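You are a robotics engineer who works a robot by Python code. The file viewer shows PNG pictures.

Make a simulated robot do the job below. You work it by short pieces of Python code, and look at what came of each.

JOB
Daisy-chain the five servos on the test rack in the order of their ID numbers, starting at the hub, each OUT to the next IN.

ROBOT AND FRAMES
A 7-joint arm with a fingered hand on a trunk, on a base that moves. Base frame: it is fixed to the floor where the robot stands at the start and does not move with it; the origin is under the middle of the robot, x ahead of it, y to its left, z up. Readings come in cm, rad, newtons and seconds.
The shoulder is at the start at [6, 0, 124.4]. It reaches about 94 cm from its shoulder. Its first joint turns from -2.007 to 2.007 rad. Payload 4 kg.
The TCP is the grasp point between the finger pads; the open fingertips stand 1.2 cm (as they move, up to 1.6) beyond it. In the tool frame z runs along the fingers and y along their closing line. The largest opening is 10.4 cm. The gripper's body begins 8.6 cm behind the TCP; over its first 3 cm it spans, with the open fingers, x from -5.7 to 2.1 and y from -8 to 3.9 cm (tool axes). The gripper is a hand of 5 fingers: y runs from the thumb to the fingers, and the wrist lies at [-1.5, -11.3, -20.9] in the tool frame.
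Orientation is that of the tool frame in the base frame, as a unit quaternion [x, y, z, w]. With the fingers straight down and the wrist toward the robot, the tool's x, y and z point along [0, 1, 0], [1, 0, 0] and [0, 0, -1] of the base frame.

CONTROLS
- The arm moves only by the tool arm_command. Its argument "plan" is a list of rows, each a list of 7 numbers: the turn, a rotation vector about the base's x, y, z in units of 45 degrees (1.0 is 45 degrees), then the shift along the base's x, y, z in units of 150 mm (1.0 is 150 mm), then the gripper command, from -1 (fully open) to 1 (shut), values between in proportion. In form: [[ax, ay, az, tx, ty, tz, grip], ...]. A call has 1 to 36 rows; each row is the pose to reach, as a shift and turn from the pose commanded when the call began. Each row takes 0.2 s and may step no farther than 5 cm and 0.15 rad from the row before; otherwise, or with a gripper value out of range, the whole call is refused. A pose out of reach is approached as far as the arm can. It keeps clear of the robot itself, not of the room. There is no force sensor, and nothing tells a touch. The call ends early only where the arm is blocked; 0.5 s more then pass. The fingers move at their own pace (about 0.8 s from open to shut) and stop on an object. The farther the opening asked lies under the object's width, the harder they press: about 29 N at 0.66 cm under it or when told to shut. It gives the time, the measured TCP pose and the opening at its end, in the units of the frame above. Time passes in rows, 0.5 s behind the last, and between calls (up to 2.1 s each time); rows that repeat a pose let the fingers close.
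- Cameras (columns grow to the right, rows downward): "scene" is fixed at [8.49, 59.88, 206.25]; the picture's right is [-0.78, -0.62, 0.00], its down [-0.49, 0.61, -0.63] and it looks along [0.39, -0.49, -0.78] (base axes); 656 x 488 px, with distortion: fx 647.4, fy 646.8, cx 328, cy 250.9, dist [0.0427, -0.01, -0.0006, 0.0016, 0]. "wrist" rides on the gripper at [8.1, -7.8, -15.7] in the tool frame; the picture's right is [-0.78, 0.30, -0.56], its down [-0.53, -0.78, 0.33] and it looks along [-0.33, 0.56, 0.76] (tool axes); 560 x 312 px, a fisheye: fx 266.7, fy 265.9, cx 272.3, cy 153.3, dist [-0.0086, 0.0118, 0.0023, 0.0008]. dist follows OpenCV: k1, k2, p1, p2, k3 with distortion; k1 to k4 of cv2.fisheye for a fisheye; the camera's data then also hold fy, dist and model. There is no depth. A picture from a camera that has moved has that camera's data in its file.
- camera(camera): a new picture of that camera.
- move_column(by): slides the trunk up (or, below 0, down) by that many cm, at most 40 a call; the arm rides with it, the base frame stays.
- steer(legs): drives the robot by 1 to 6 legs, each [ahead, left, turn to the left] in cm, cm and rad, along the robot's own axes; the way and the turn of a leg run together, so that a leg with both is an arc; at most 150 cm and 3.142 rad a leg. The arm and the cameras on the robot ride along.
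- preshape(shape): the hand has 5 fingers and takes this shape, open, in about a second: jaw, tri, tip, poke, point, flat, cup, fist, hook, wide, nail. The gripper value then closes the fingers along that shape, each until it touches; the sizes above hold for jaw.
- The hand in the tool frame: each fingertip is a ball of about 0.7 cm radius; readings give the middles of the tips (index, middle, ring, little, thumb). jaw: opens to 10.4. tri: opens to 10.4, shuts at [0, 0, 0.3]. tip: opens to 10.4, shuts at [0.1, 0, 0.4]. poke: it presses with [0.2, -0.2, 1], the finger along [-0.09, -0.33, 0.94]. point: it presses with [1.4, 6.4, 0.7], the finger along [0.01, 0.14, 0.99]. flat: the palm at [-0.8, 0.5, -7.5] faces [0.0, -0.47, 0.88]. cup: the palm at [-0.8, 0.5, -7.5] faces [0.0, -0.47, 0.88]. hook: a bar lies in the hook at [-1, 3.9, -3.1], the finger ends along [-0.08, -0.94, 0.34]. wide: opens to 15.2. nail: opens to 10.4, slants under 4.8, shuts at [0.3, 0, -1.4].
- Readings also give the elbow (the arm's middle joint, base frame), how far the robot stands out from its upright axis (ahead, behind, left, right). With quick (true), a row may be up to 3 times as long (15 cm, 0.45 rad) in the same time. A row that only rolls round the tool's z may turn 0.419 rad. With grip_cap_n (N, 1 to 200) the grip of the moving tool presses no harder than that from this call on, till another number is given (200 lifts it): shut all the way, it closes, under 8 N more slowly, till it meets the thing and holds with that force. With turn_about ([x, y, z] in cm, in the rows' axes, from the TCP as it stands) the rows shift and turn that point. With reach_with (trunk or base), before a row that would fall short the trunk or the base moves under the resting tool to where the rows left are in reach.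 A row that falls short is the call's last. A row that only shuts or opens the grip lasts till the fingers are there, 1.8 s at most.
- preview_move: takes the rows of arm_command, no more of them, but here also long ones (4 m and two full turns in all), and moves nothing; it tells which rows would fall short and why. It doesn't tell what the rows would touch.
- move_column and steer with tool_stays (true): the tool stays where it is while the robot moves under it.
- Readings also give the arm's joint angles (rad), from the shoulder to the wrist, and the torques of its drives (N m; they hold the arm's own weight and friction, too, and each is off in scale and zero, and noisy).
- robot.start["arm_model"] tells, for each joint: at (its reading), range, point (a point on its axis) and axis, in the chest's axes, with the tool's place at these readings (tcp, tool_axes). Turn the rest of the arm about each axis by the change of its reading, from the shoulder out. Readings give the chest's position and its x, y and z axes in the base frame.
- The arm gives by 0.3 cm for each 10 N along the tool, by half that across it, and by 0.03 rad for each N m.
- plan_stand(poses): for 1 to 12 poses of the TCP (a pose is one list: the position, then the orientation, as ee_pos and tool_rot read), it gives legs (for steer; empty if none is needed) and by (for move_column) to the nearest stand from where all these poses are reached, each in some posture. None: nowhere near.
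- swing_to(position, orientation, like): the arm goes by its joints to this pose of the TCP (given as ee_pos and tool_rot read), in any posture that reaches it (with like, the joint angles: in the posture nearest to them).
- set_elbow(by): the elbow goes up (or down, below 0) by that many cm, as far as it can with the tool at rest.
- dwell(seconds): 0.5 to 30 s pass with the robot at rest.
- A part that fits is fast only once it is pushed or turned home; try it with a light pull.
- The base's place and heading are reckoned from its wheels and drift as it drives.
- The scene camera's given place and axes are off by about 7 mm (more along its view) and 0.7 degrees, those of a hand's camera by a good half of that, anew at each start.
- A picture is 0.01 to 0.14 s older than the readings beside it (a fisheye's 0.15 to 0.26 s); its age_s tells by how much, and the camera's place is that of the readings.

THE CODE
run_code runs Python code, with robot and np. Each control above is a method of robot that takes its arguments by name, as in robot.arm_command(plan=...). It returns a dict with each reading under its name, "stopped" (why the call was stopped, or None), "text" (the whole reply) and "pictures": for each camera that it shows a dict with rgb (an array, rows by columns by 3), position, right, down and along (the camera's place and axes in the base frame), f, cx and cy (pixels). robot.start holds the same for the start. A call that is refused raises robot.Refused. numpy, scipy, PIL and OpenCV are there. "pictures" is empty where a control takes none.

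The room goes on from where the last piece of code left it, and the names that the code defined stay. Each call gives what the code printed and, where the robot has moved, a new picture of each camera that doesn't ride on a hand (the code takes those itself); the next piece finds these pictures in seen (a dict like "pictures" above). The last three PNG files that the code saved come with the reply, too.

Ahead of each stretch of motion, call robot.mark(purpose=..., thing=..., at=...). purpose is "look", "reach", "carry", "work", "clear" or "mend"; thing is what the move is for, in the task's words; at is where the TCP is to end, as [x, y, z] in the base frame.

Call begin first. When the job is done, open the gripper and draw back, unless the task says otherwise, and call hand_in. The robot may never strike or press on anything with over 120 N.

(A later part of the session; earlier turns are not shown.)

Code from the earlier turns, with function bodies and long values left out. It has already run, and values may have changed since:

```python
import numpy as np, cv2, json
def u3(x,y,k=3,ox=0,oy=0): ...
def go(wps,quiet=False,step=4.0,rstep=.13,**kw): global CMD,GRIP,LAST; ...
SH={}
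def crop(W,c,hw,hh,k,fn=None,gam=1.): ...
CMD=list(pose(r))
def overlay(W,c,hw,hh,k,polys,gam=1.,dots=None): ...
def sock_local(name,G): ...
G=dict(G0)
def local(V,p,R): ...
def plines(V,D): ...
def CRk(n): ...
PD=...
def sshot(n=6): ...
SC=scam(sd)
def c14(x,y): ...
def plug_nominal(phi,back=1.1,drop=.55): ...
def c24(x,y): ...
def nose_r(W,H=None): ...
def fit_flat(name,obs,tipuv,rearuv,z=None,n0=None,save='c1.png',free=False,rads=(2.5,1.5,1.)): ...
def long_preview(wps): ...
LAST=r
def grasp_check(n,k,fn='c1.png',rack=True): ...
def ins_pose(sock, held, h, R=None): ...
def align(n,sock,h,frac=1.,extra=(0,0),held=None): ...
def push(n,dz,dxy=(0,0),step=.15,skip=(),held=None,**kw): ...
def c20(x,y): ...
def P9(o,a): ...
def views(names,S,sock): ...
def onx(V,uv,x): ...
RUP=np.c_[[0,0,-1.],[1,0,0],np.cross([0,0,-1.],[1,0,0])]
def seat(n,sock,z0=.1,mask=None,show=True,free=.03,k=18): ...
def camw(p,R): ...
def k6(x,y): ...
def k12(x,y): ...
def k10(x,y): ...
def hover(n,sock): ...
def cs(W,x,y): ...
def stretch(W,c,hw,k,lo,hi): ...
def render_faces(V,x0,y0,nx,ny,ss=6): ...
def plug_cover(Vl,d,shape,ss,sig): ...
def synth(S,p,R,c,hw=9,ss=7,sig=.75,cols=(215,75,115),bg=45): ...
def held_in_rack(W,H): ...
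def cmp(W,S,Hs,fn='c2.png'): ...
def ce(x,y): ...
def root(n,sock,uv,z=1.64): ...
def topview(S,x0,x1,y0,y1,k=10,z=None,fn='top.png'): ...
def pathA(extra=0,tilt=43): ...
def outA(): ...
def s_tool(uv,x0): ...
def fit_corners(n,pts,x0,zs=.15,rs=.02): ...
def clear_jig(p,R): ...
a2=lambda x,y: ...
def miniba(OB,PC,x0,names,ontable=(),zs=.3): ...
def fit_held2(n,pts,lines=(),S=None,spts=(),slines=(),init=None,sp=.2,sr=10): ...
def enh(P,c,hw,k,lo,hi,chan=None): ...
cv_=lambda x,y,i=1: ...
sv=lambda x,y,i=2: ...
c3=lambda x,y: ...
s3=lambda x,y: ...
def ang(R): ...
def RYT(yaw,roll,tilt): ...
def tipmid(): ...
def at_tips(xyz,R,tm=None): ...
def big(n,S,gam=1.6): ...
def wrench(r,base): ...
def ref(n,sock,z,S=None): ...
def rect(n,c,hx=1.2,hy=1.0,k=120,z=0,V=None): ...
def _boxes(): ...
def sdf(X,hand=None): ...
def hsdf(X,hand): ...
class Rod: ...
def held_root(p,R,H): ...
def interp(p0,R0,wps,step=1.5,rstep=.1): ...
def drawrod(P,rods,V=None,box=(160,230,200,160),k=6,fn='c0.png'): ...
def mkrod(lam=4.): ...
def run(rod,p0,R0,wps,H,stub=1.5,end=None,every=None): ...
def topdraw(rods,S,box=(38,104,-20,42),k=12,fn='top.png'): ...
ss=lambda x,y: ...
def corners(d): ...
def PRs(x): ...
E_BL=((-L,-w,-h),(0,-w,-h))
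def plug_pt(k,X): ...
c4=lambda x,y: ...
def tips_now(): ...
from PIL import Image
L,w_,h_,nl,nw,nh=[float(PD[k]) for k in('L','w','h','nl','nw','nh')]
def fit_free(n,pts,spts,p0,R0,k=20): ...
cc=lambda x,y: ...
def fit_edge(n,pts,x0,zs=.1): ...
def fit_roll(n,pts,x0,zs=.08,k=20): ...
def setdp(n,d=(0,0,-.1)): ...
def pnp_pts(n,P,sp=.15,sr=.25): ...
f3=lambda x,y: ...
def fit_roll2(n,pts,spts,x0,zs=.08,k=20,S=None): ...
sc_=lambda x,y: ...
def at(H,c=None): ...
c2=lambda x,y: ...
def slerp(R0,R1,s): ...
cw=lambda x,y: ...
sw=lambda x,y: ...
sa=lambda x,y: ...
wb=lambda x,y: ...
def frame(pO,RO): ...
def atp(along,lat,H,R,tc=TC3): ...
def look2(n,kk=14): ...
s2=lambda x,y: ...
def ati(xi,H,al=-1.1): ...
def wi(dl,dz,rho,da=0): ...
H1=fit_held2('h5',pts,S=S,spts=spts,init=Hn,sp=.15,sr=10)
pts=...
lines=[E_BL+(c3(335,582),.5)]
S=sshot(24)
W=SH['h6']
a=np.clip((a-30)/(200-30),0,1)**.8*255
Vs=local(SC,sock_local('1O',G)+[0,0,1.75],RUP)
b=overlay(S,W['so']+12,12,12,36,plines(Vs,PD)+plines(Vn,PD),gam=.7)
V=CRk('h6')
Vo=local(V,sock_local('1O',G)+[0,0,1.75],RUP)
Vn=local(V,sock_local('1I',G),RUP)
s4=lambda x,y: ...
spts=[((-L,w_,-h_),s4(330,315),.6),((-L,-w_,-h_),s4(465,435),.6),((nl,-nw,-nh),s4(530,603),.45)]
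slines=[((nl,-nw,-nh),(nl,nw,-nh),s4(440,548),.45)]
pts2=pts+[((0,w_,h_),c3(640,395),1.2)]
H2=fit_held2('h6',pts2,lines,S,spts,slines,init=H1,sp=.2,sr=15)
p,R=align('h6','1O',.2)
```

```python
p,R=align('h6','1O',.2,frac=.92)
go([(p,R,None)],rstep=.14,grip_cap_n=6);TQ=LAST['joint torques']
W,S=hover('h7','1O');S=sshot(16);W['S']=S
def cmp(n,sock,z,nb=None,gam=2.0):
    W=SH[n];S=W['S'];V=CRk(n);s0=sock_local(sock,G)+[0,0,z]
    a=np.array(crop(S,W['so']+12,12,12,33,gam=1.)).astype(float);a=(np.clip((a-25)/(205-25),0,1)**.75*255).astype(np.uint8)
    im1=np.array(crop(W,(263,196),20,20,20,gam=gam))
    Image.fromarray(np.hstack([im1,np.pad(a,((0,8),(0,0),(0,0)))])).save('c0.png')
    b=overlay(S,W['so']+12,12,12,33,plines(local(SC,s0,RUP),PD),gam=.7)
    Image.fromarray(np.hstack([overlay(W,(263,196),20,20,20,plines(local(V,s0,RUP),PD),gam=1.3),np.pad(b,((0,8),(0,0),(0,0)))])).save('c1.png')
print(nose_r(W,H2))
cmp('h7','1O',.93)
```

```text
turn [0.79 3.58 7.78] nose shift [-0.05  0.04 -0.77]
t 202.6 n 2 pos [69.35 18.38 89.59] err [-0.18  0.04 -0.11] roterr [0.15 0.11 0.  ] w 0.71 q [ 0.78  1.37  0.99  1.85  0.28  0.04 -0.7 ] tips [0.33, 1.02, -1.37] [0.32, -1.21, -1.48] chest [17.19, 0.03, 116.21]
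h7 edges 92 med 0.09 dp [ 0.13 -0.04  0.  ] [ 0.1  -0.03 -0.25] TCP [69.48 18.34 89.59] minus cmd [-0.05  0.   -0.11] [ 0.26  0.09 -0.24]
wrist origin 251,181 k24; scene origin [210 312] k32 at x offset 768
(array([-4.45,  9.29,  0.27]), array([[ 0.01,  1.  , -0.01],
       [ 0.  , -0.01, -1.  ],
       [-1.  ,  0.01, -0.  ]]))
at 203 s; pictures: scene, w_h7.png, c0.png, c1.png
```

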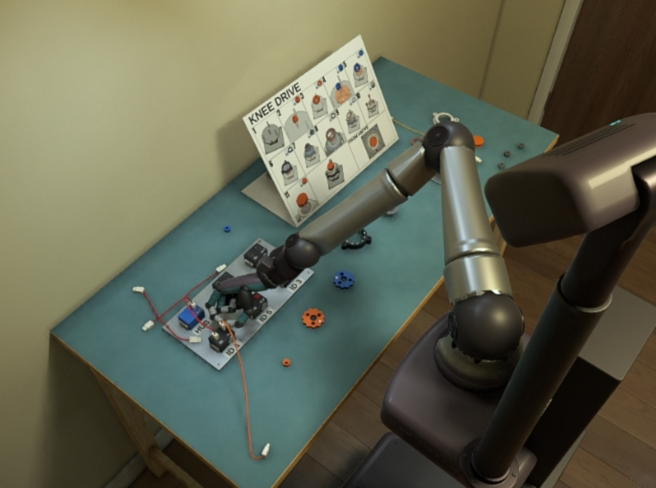

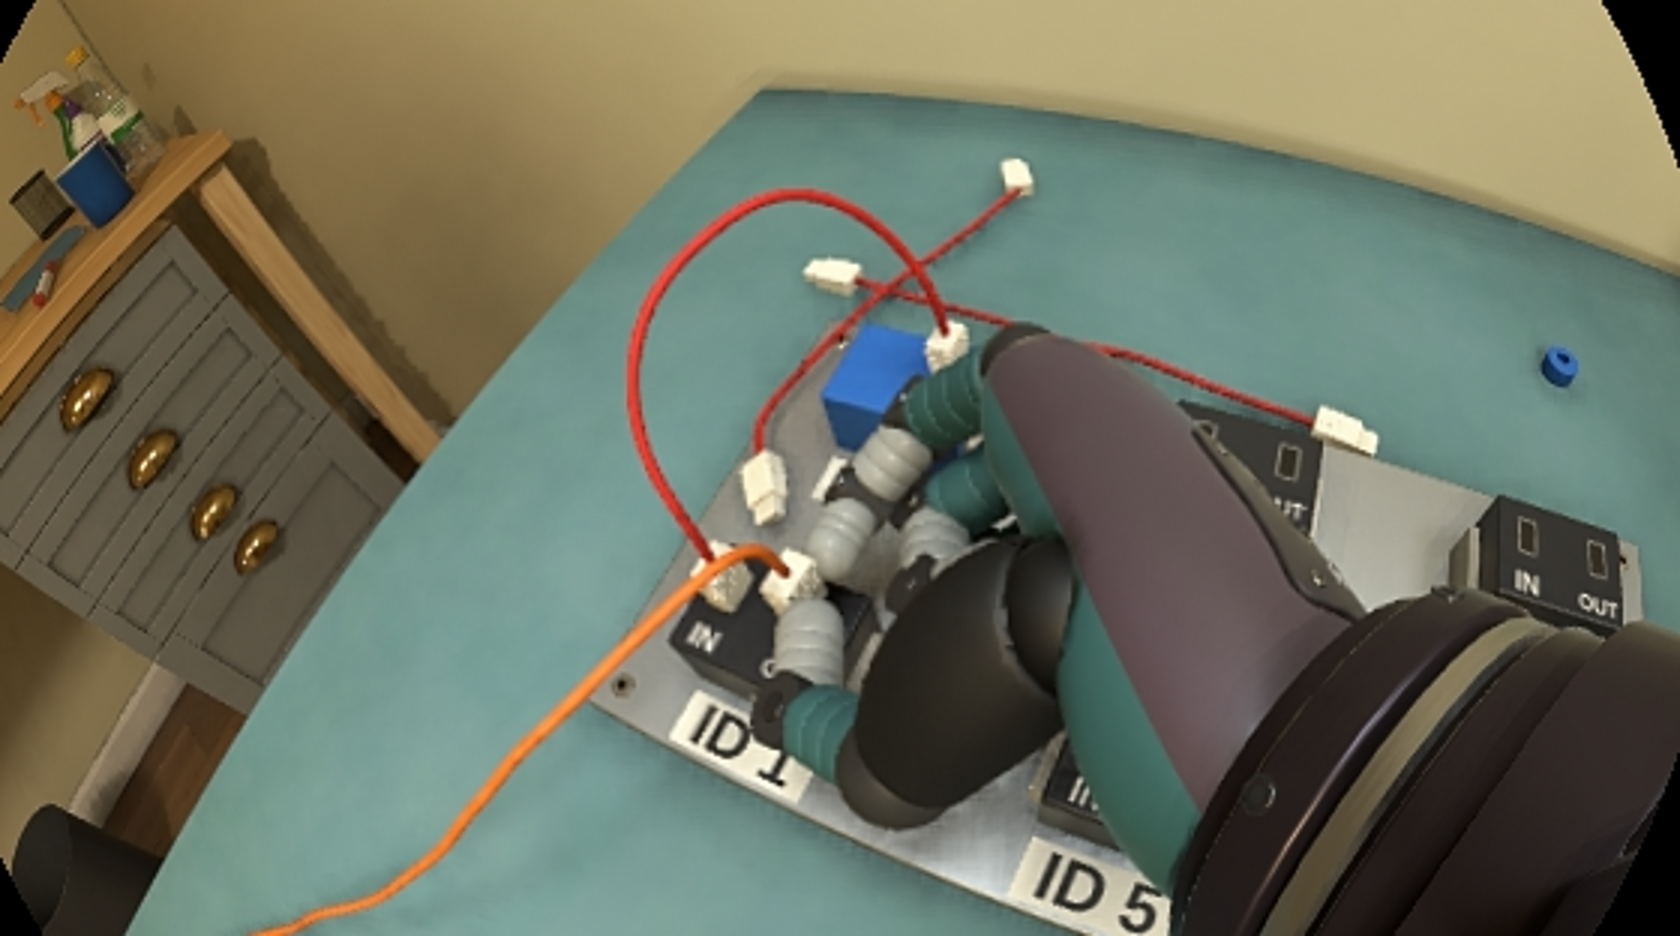

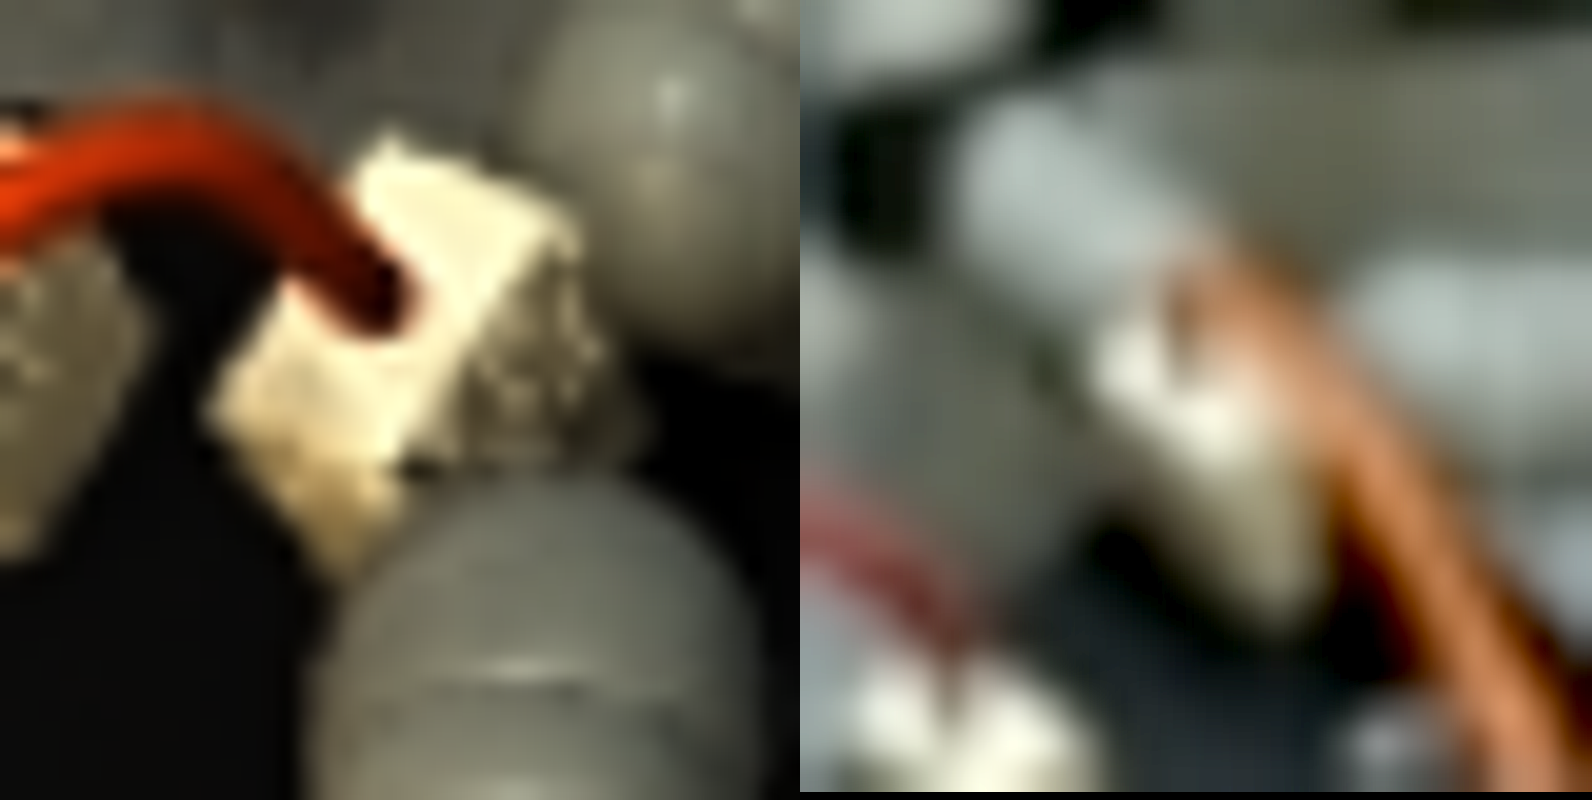

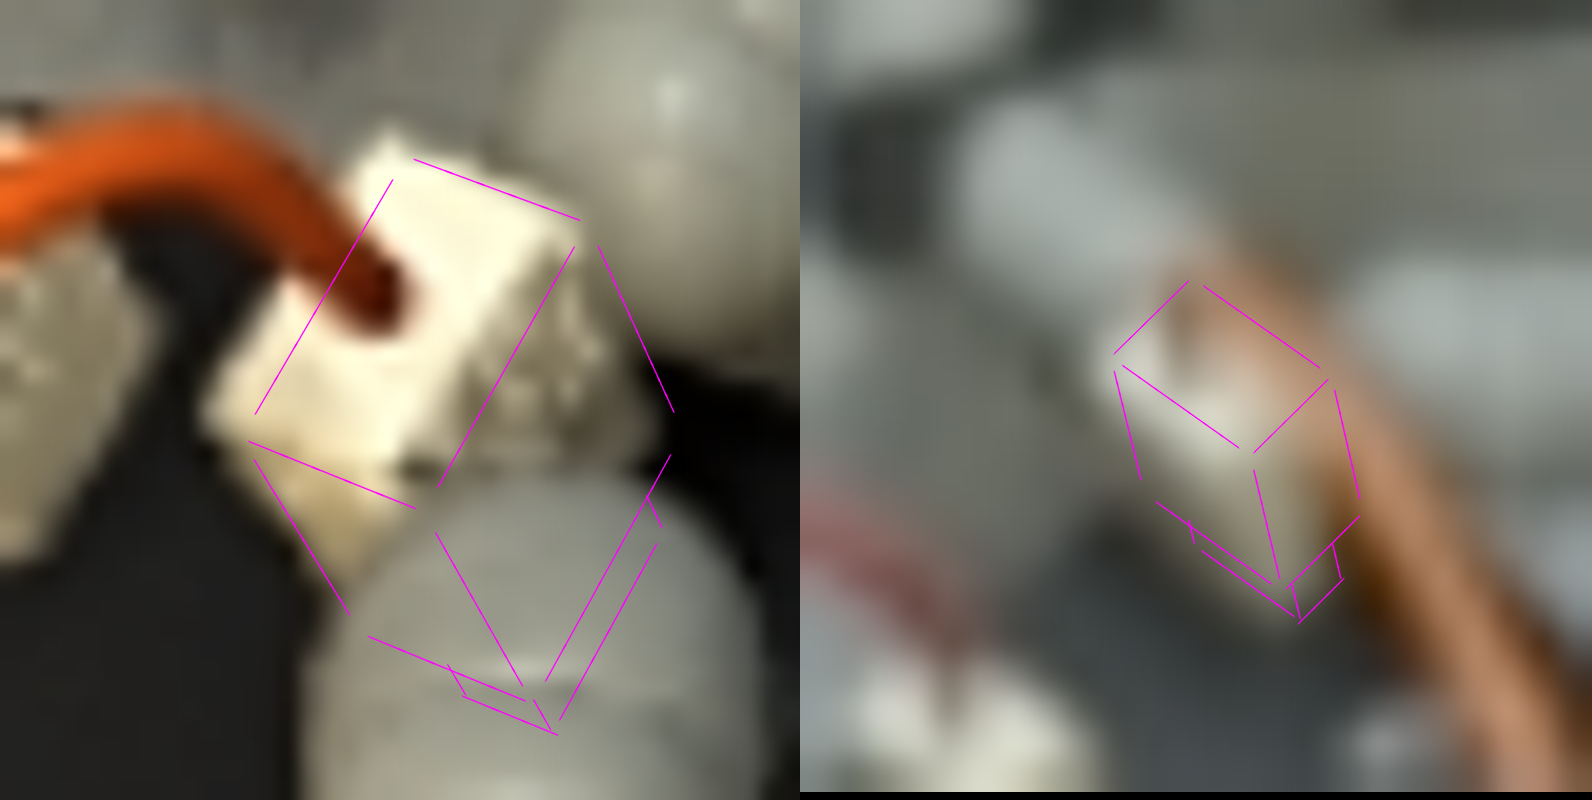

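```python
W,S=push('h8',.15,(-.04,-.09),skip=['1O'],held=H2,grip_cap_n=6)
S=sshot(16);W['S']=S;W['so']=SH['h7']['so'];cmp('h8','1O',.73+nose_r(W,H2)[0][2])
```

```text
t 203.5 n 2 pos [69.45 18.14 89.45] err [-0.04 -0.11 -0.1 ] roterr [ 0.25  0.23 -0.04] w 0.71 q [ 0.79  1.37  0.99  1.85  0.27  0.04 -0.7 ] tips [0.33, 1.02, -1.37] [0.32, -1.21, -1.48] chest [17.2, 0.03, 116.21]
F [ 0.83 -0.68  0.94]
h8 edges 98 med 0.08 dp [-0.04  0.16  0.03] [0.06 0.04 0.  ] TCP [69.41 18.3  89.48] minus cmd [-0.08  0.05 -0.07] [ 0.31  0.27 -0.03]
nose if unmoved in hand [-4.52  9.25  0.16]
at 204 s; pictures: scene, c0.png, c1.png
```

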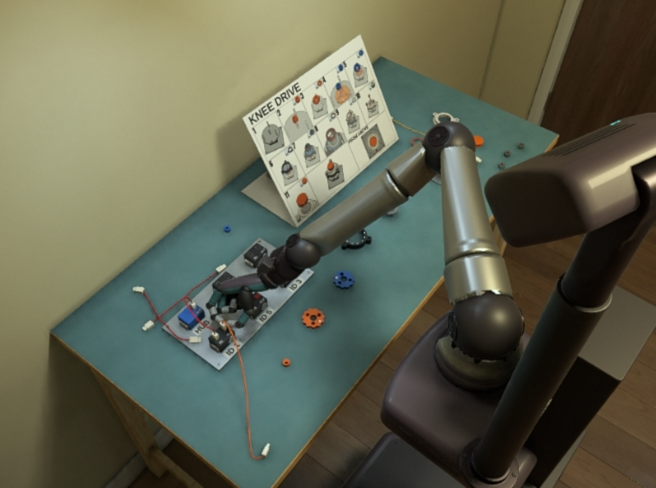

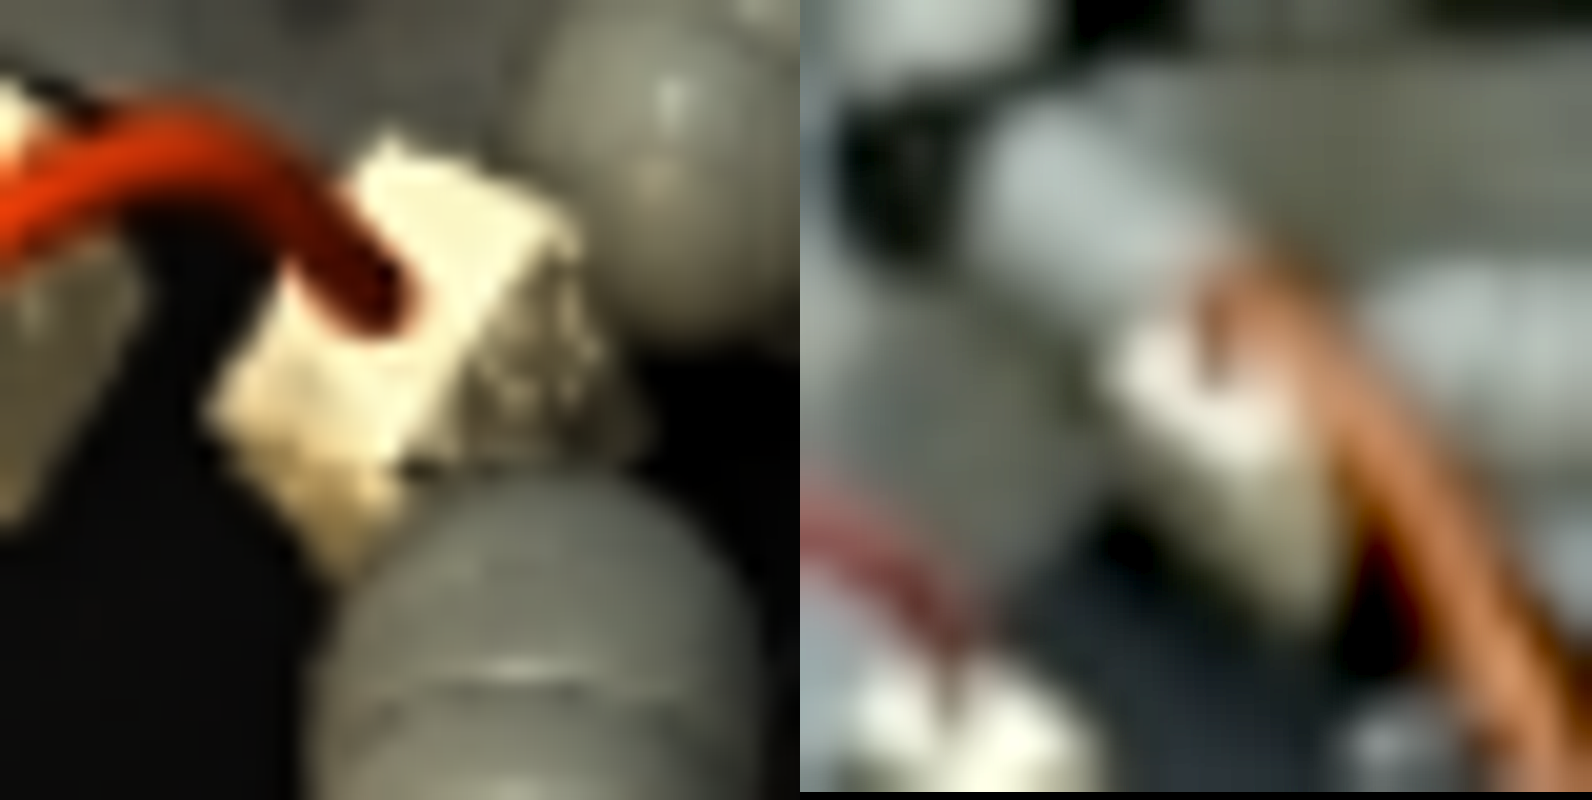

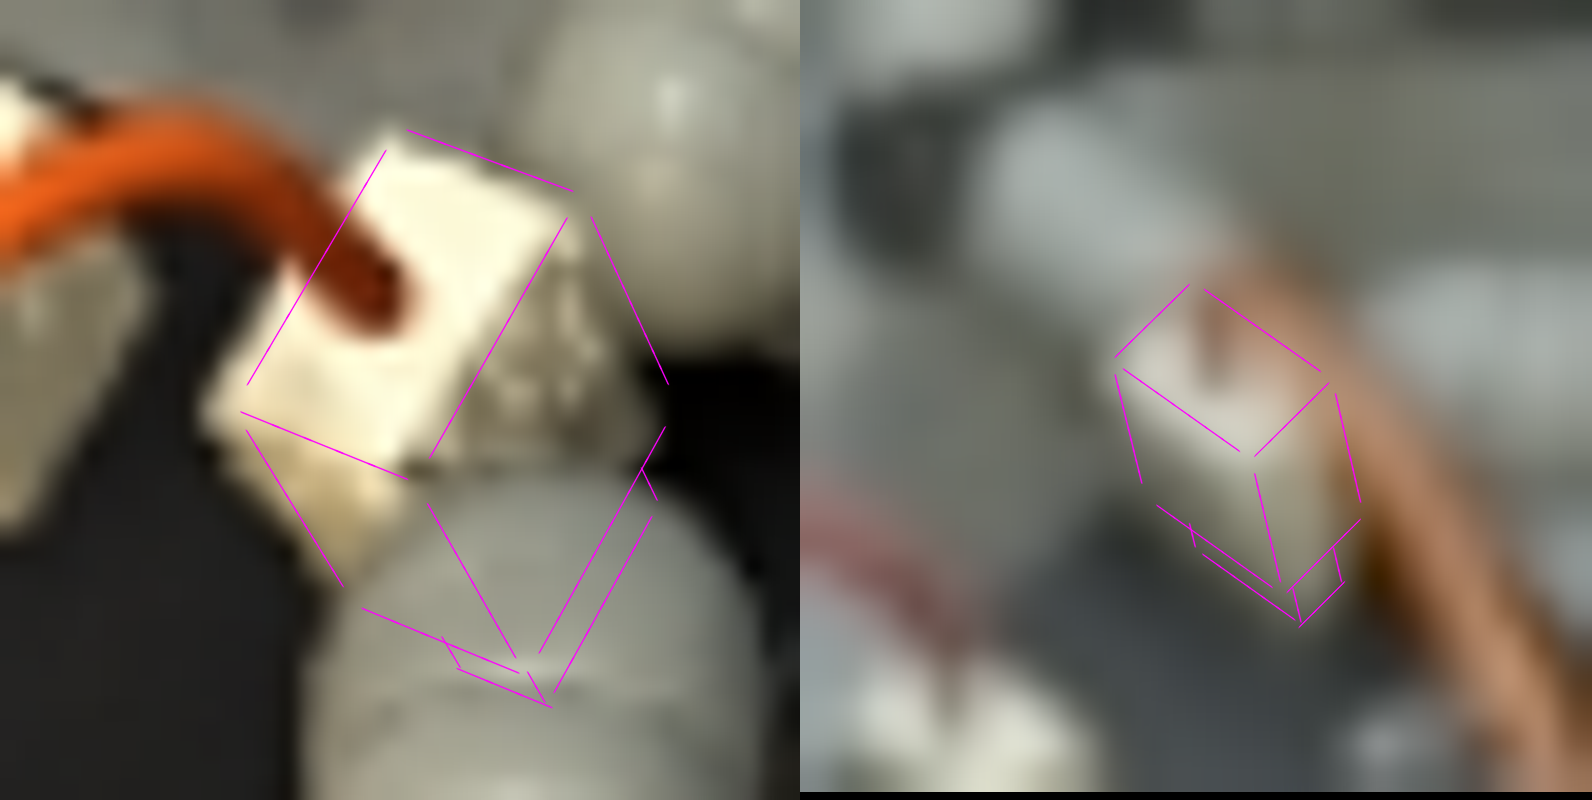

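```python
robot.mark(purpose='work',thing='orange lead plug into ID 1 OUT',at=[float(x) for x in CMD[0]-[0,0,1.1]])
W,S=push('h9',.5,(.01,-.04),step=.17,skip=['1O'],held=H2,grip_cap_n=6)
S=sshot(16);W['S']=S;W['so']=SH['h7']['so'];cmp('h9','1O',.73+nose_r(W,H2)[0][2])
```

```text
t 204.5 n 3 pos [69.43 18.18 88.96] err [-0.07 -0.03 -0.09] roterr [ 0.25  0.23 -0.04] w 0.73 q [ 0.79  1.39  0.98  1.85  0.27  0.04 -0.71] tips [0.33, 0.96, -1.43] [0.32, -1.21, -1.48] chest [17.18, 0.01, 116.21]
F [ 0.34 -0.93  3.15]
h9 edges 103 med 0.11 dp [-0.01  0.1   0.09] [0.16 0.06 0.06] TCP [69.42 18.28 89.05] minus cmd [-0.08  0.07 -0.  ] [0.4  0.29 0.02]
nose if unmoved in hand [-4.52  9.23 -0.27]
at 205 s; pictures: scene, c0.png, c1.png
```

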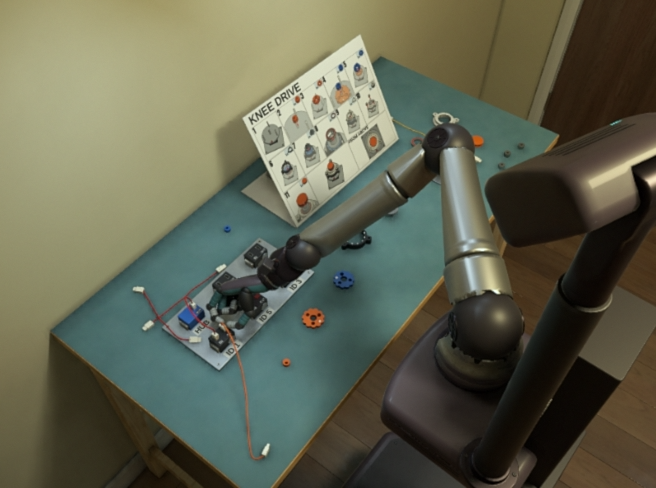

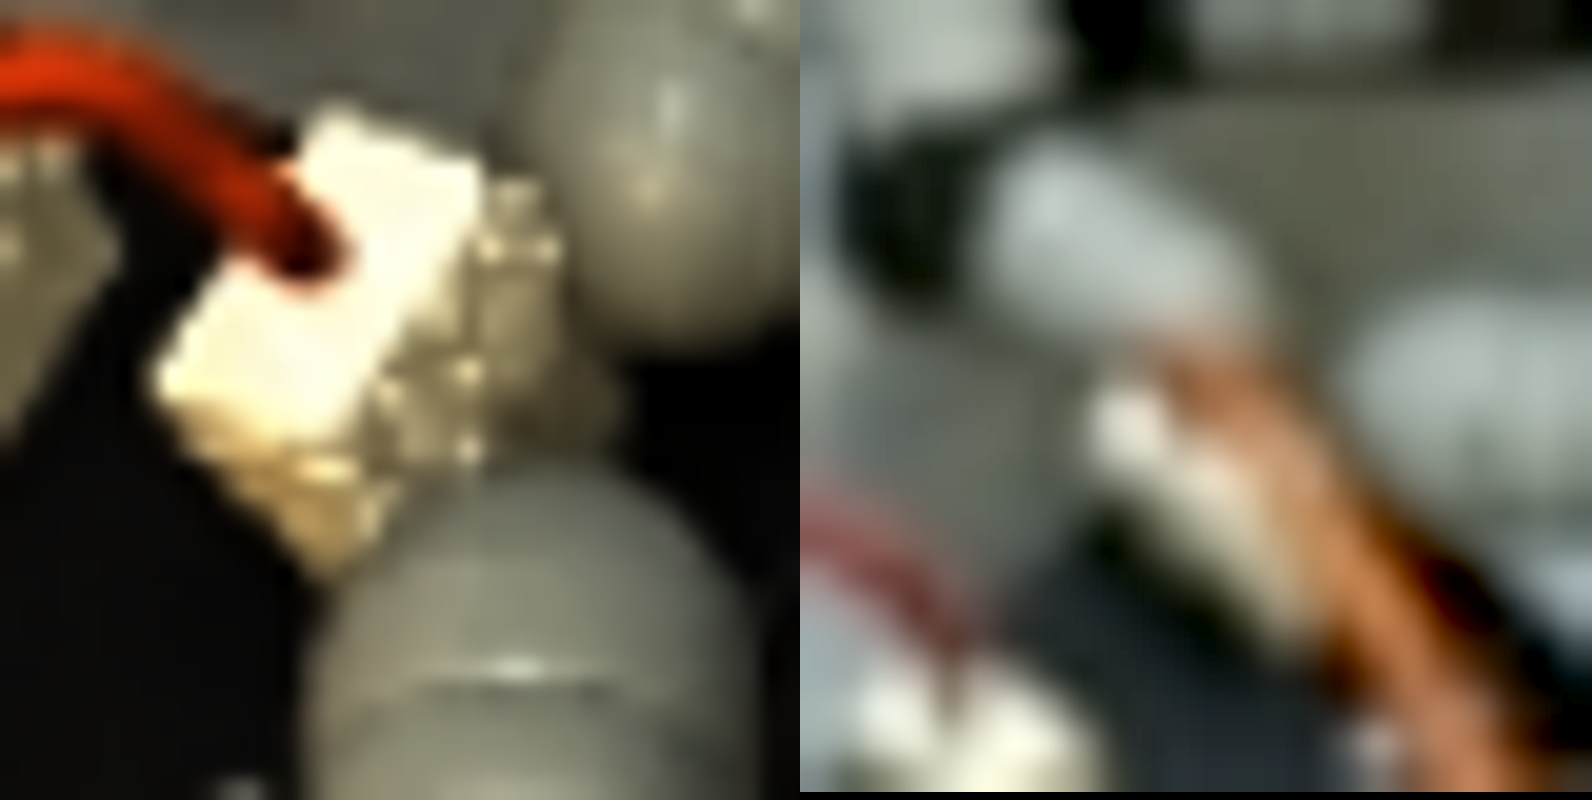

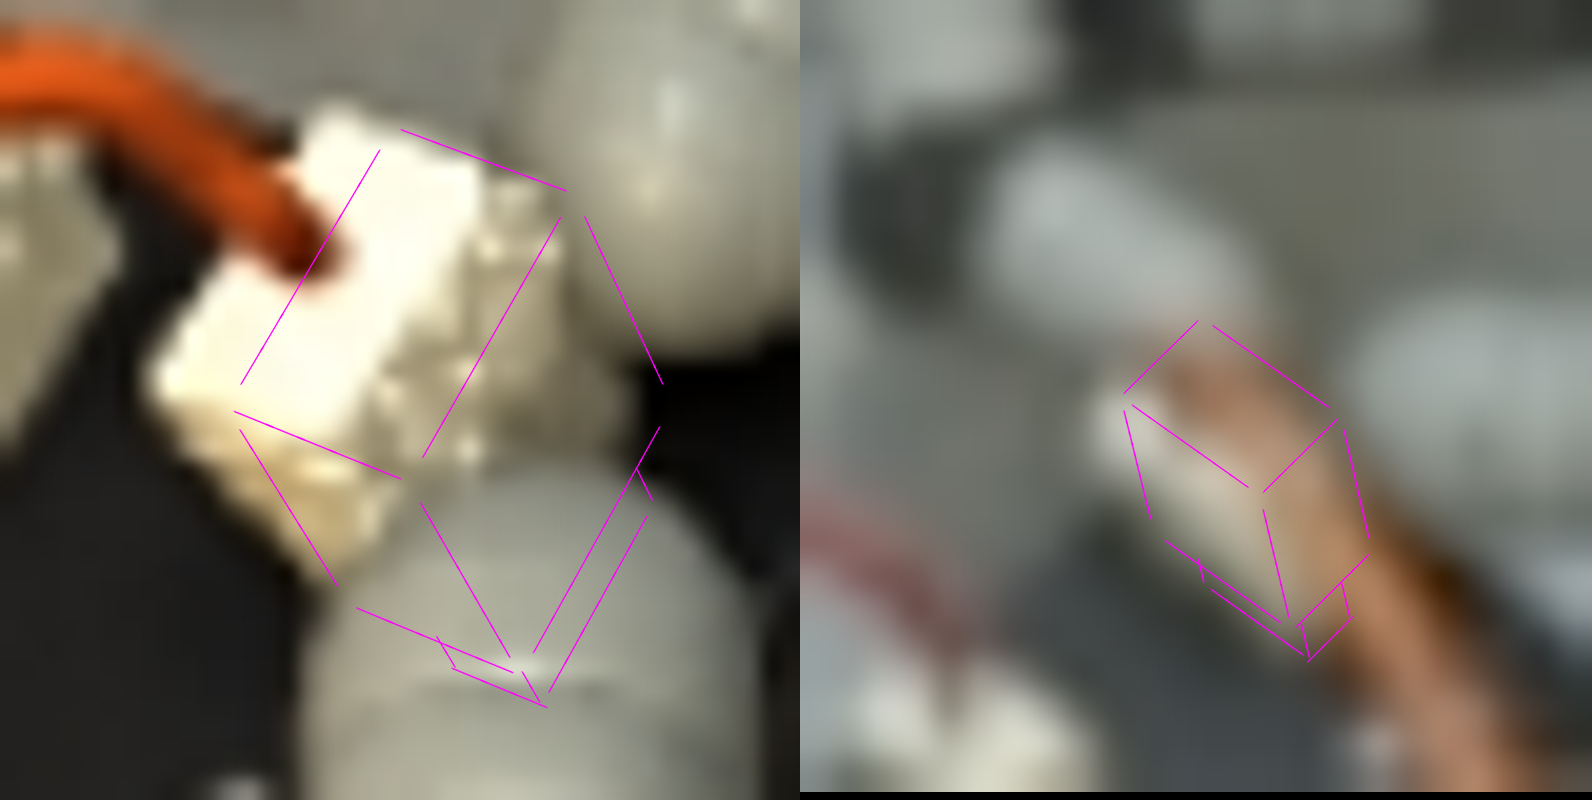

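```python
pts=[((-L,w_,h_),c3(487,170),.7),((-L,w_,-h_),c3(325,100),.6),((-L,-w_,h_),c3(325,440),.7),((-L,-w_,-h_),c3(150,382),.5),((-L,0,0),c3(310,255),.6),((0,w_,h_),c3(630,385),1.2)]
lines=[E_BL+(c3(320,575),.5)]
spts=[((-L,w_,-h_),s3(1090,415),.7),((nl,-nw,-nh),s3(1300,655),.8)]
H3=fit_held2('h9',pts,lines,S,spts,init=H2,sp=.3,sr=20)
print('nose in tool',H3[1][:,0],'width',H3[1][:,1],'socket',sock_local('1O',G))
```

```text
res [ 0.2 -1.  -0.3 -0.2 -0.5  0.4 -0.1 -0.4  0.8  1.1  0.5 -0.3 -0.3  0.   0.3  0.  -0. ]
rot(roll,pitch,yaw) [ 1.05 -6.79  1.23] sd [0.07 0.07 0.11] [1.96 2.51 1.6 ]
in rack: shoulder [-4.49  9.3   0.55] nose tip [-4.47  9.22 -0.18] axis [ 0.02 -0.12 -0.99] width dir [ 1.   -0.03  0.03]
tips in plug [-0.85  1.03  0.56 -1.   -1.06  1.11]
nose in tool [-0.82  0.06  0.57] width [-0.09  0.97 -0.22] socket [-4.5  9.2  0. ]
at 205 s; pictures: c1.png
```

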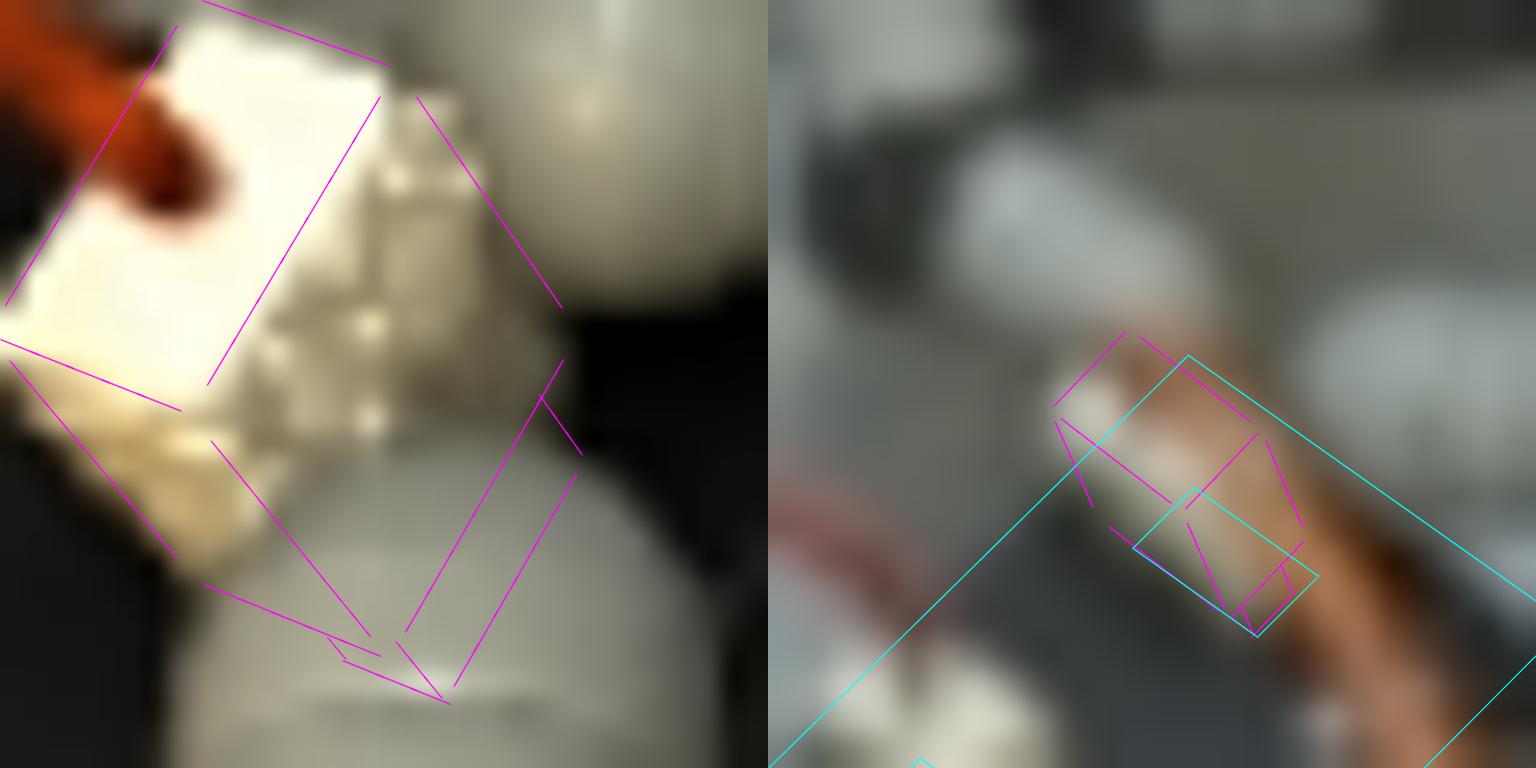

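```python
W,S=push('h10',.35,(.04,-.19),step=.21,skip=['1O'],held=H3,grip_cap_n=11)
S=sshot(16);W['S']=S;W['so']=SH['h7']['so'];cmp('h10','1O',.73+nose_r(W,H3)[0][2])
```

```text
t 205.4 n 2 pos [69.51 18.11 88.83] err [-0.03  0.09  0.13] roterr [ 0.25  0.23 -0.04] w 0.73 q [ 0.79  1.39  0.98  1.84  0.26  0.05 -0.71] tips [0.54, 1.14, -1.38] [0.43, -1.13, -1.52] chest [17.16, 0.02, 116.21]
F [ 0.9  -1.11  5.82]
h10 edges 102 med 0.12 dp [-0.04 -0.04 -0.04] [ 0.16 -0.02  0.03] TCP [69.47 18.07 88.79] minus cmd [-0.07  0.04  0.09] [ 0.41  0.21 -0.01]
nose if unmoved in hand [-4.42  9.   -0.44]
at 205 s; pictures: scene, c0.png, c1.png
```

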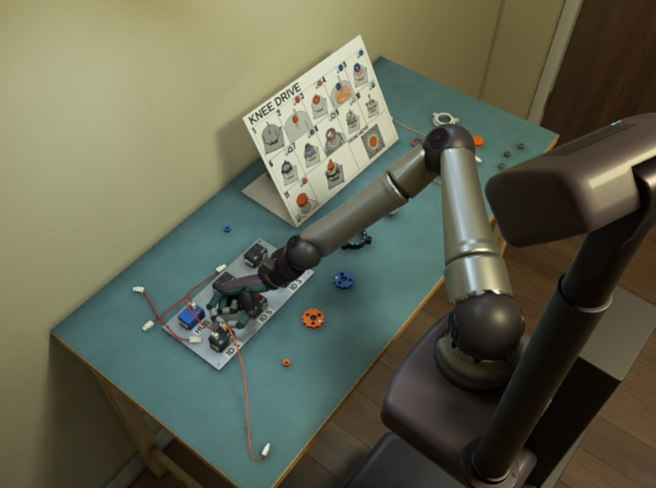

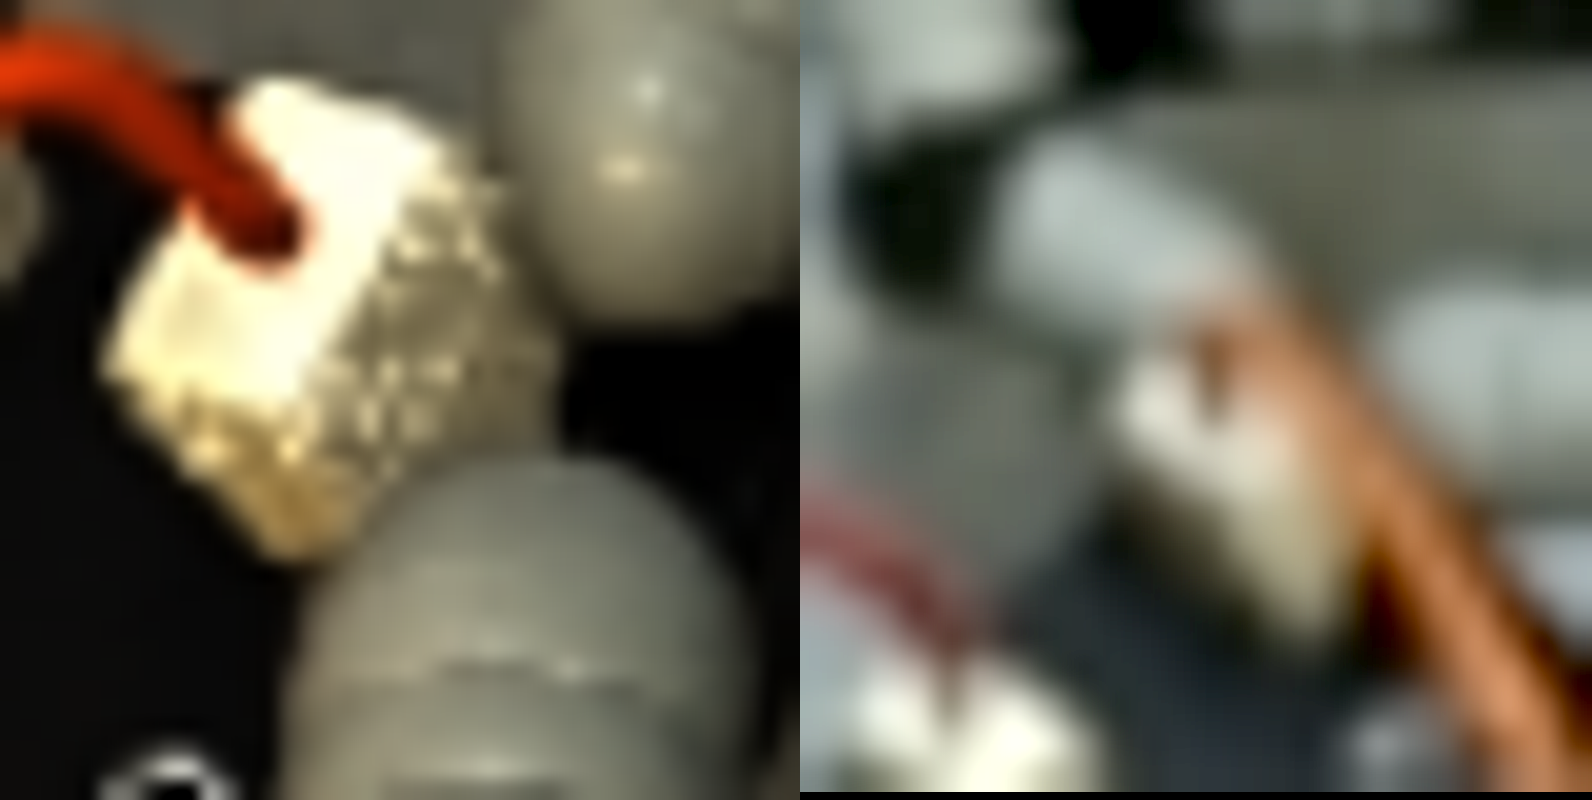

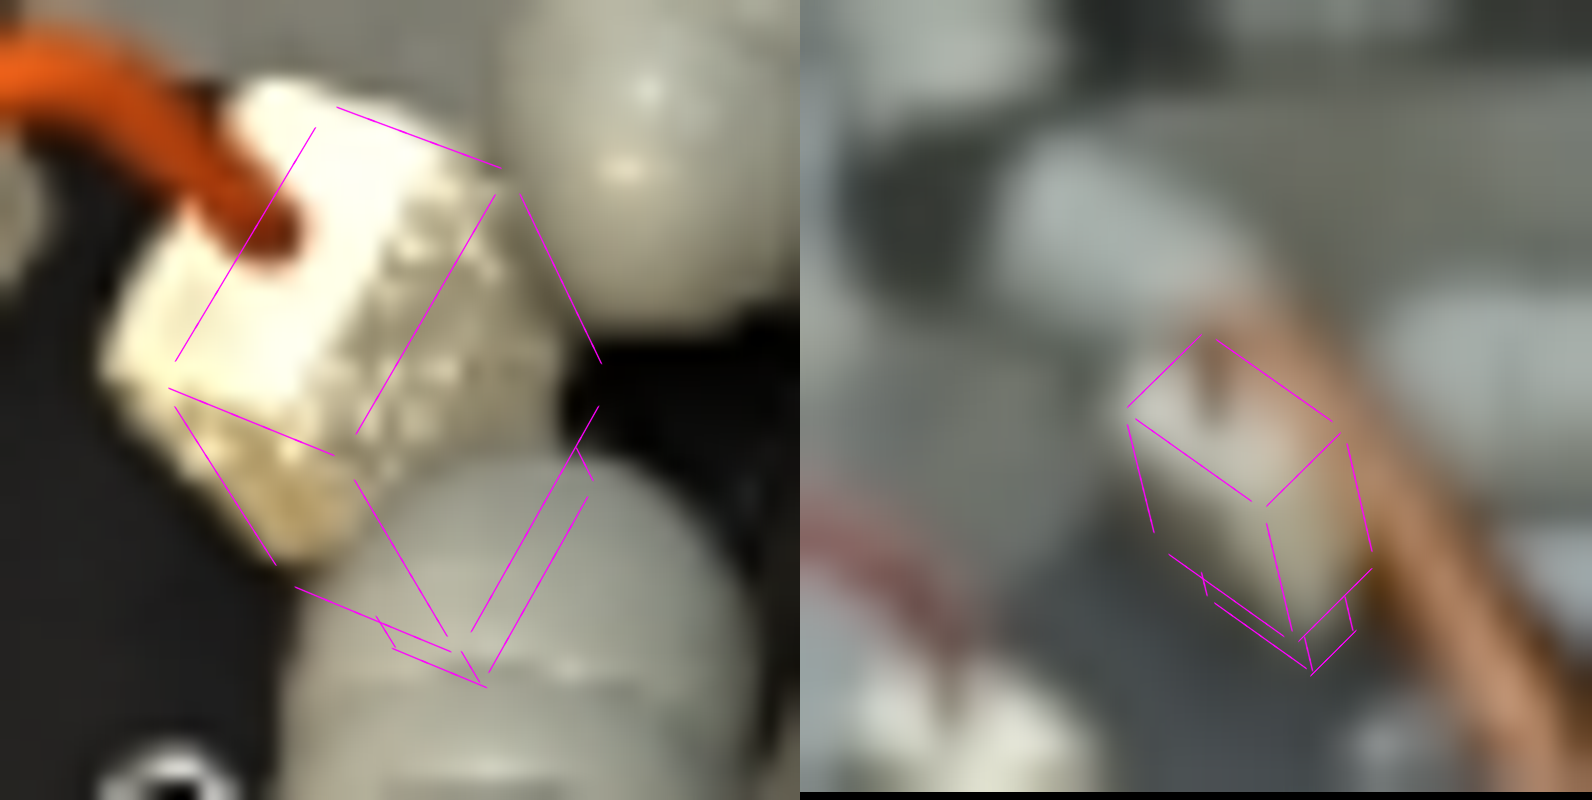

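```python
pts=[((-L,w_,h_),c3(450,150),.7),((-L,w_,-h_),c3(258,72),.6),((-L,-w_,h_),c3(285,420),.7),((-L,-w_,-h_),c3(97,372),.5),((-L,0,0),c3(268,232),.6),((0,w_,h_),c3(565,350),1.),((0,-w_,-h_),c3(268,560),.7)]
lines=[]
spts=[((-L,w_,-h_),s3(1115,405),.6),((-L,0,0),s3(1212,405),.6),((nl,-nw,-nh),s3(1312,655),.6)]
H4=fit_held2('h10',pts,lines,S,spts,init=H3,sp=.4,sr=20)
V=CRk('h10');Vn=local(V,sock_local('1I',G),RUP);Vs=local(SC,sock_local('1I',G),RUP)
S=sshot(24);W['S']=S
Image.fromarray(np.hstack([overlay(W,(249,196),24,20,18,plines(Vn,PD),gam=1.3),overlay(S,(220,330),12,12,30,plines(Vs,PD),gam=.8)])).save('a.png')
Image.fromarray(np.hstack([np.array(crop(W,(249,196),24,20,18,gam=1.6)),np.array(crop(S,(220,330),12,12,30,gam=.9))])).save('b.png')
```

```text
res [-0.6 -1.4  0.3  0.1 -0.2  0.6  0.4 -0.8  0.3  1.3  0.6 -0.2 -0.6  0.3 -0.1  0.3  0.6  0.6 -0.  -0.2]
rot(roll,pitch,yaw) [-3.03  3.52  0.24] sd [0.05 0.05 0.08] [1.84 1.61 1.46]
in rack: shoulder [-4.54  9.24  0.57] nose tip [-4.51  9.2  -0.16] axis [ 0.03 -0.05 -1.  ] width dir [1.   0.03 0.03]
tips in plug [-0.71  1.24  0.49 -0.88 -0.95  1.07]
at 205 s; pictures: c1.png, a.png, b.png
```

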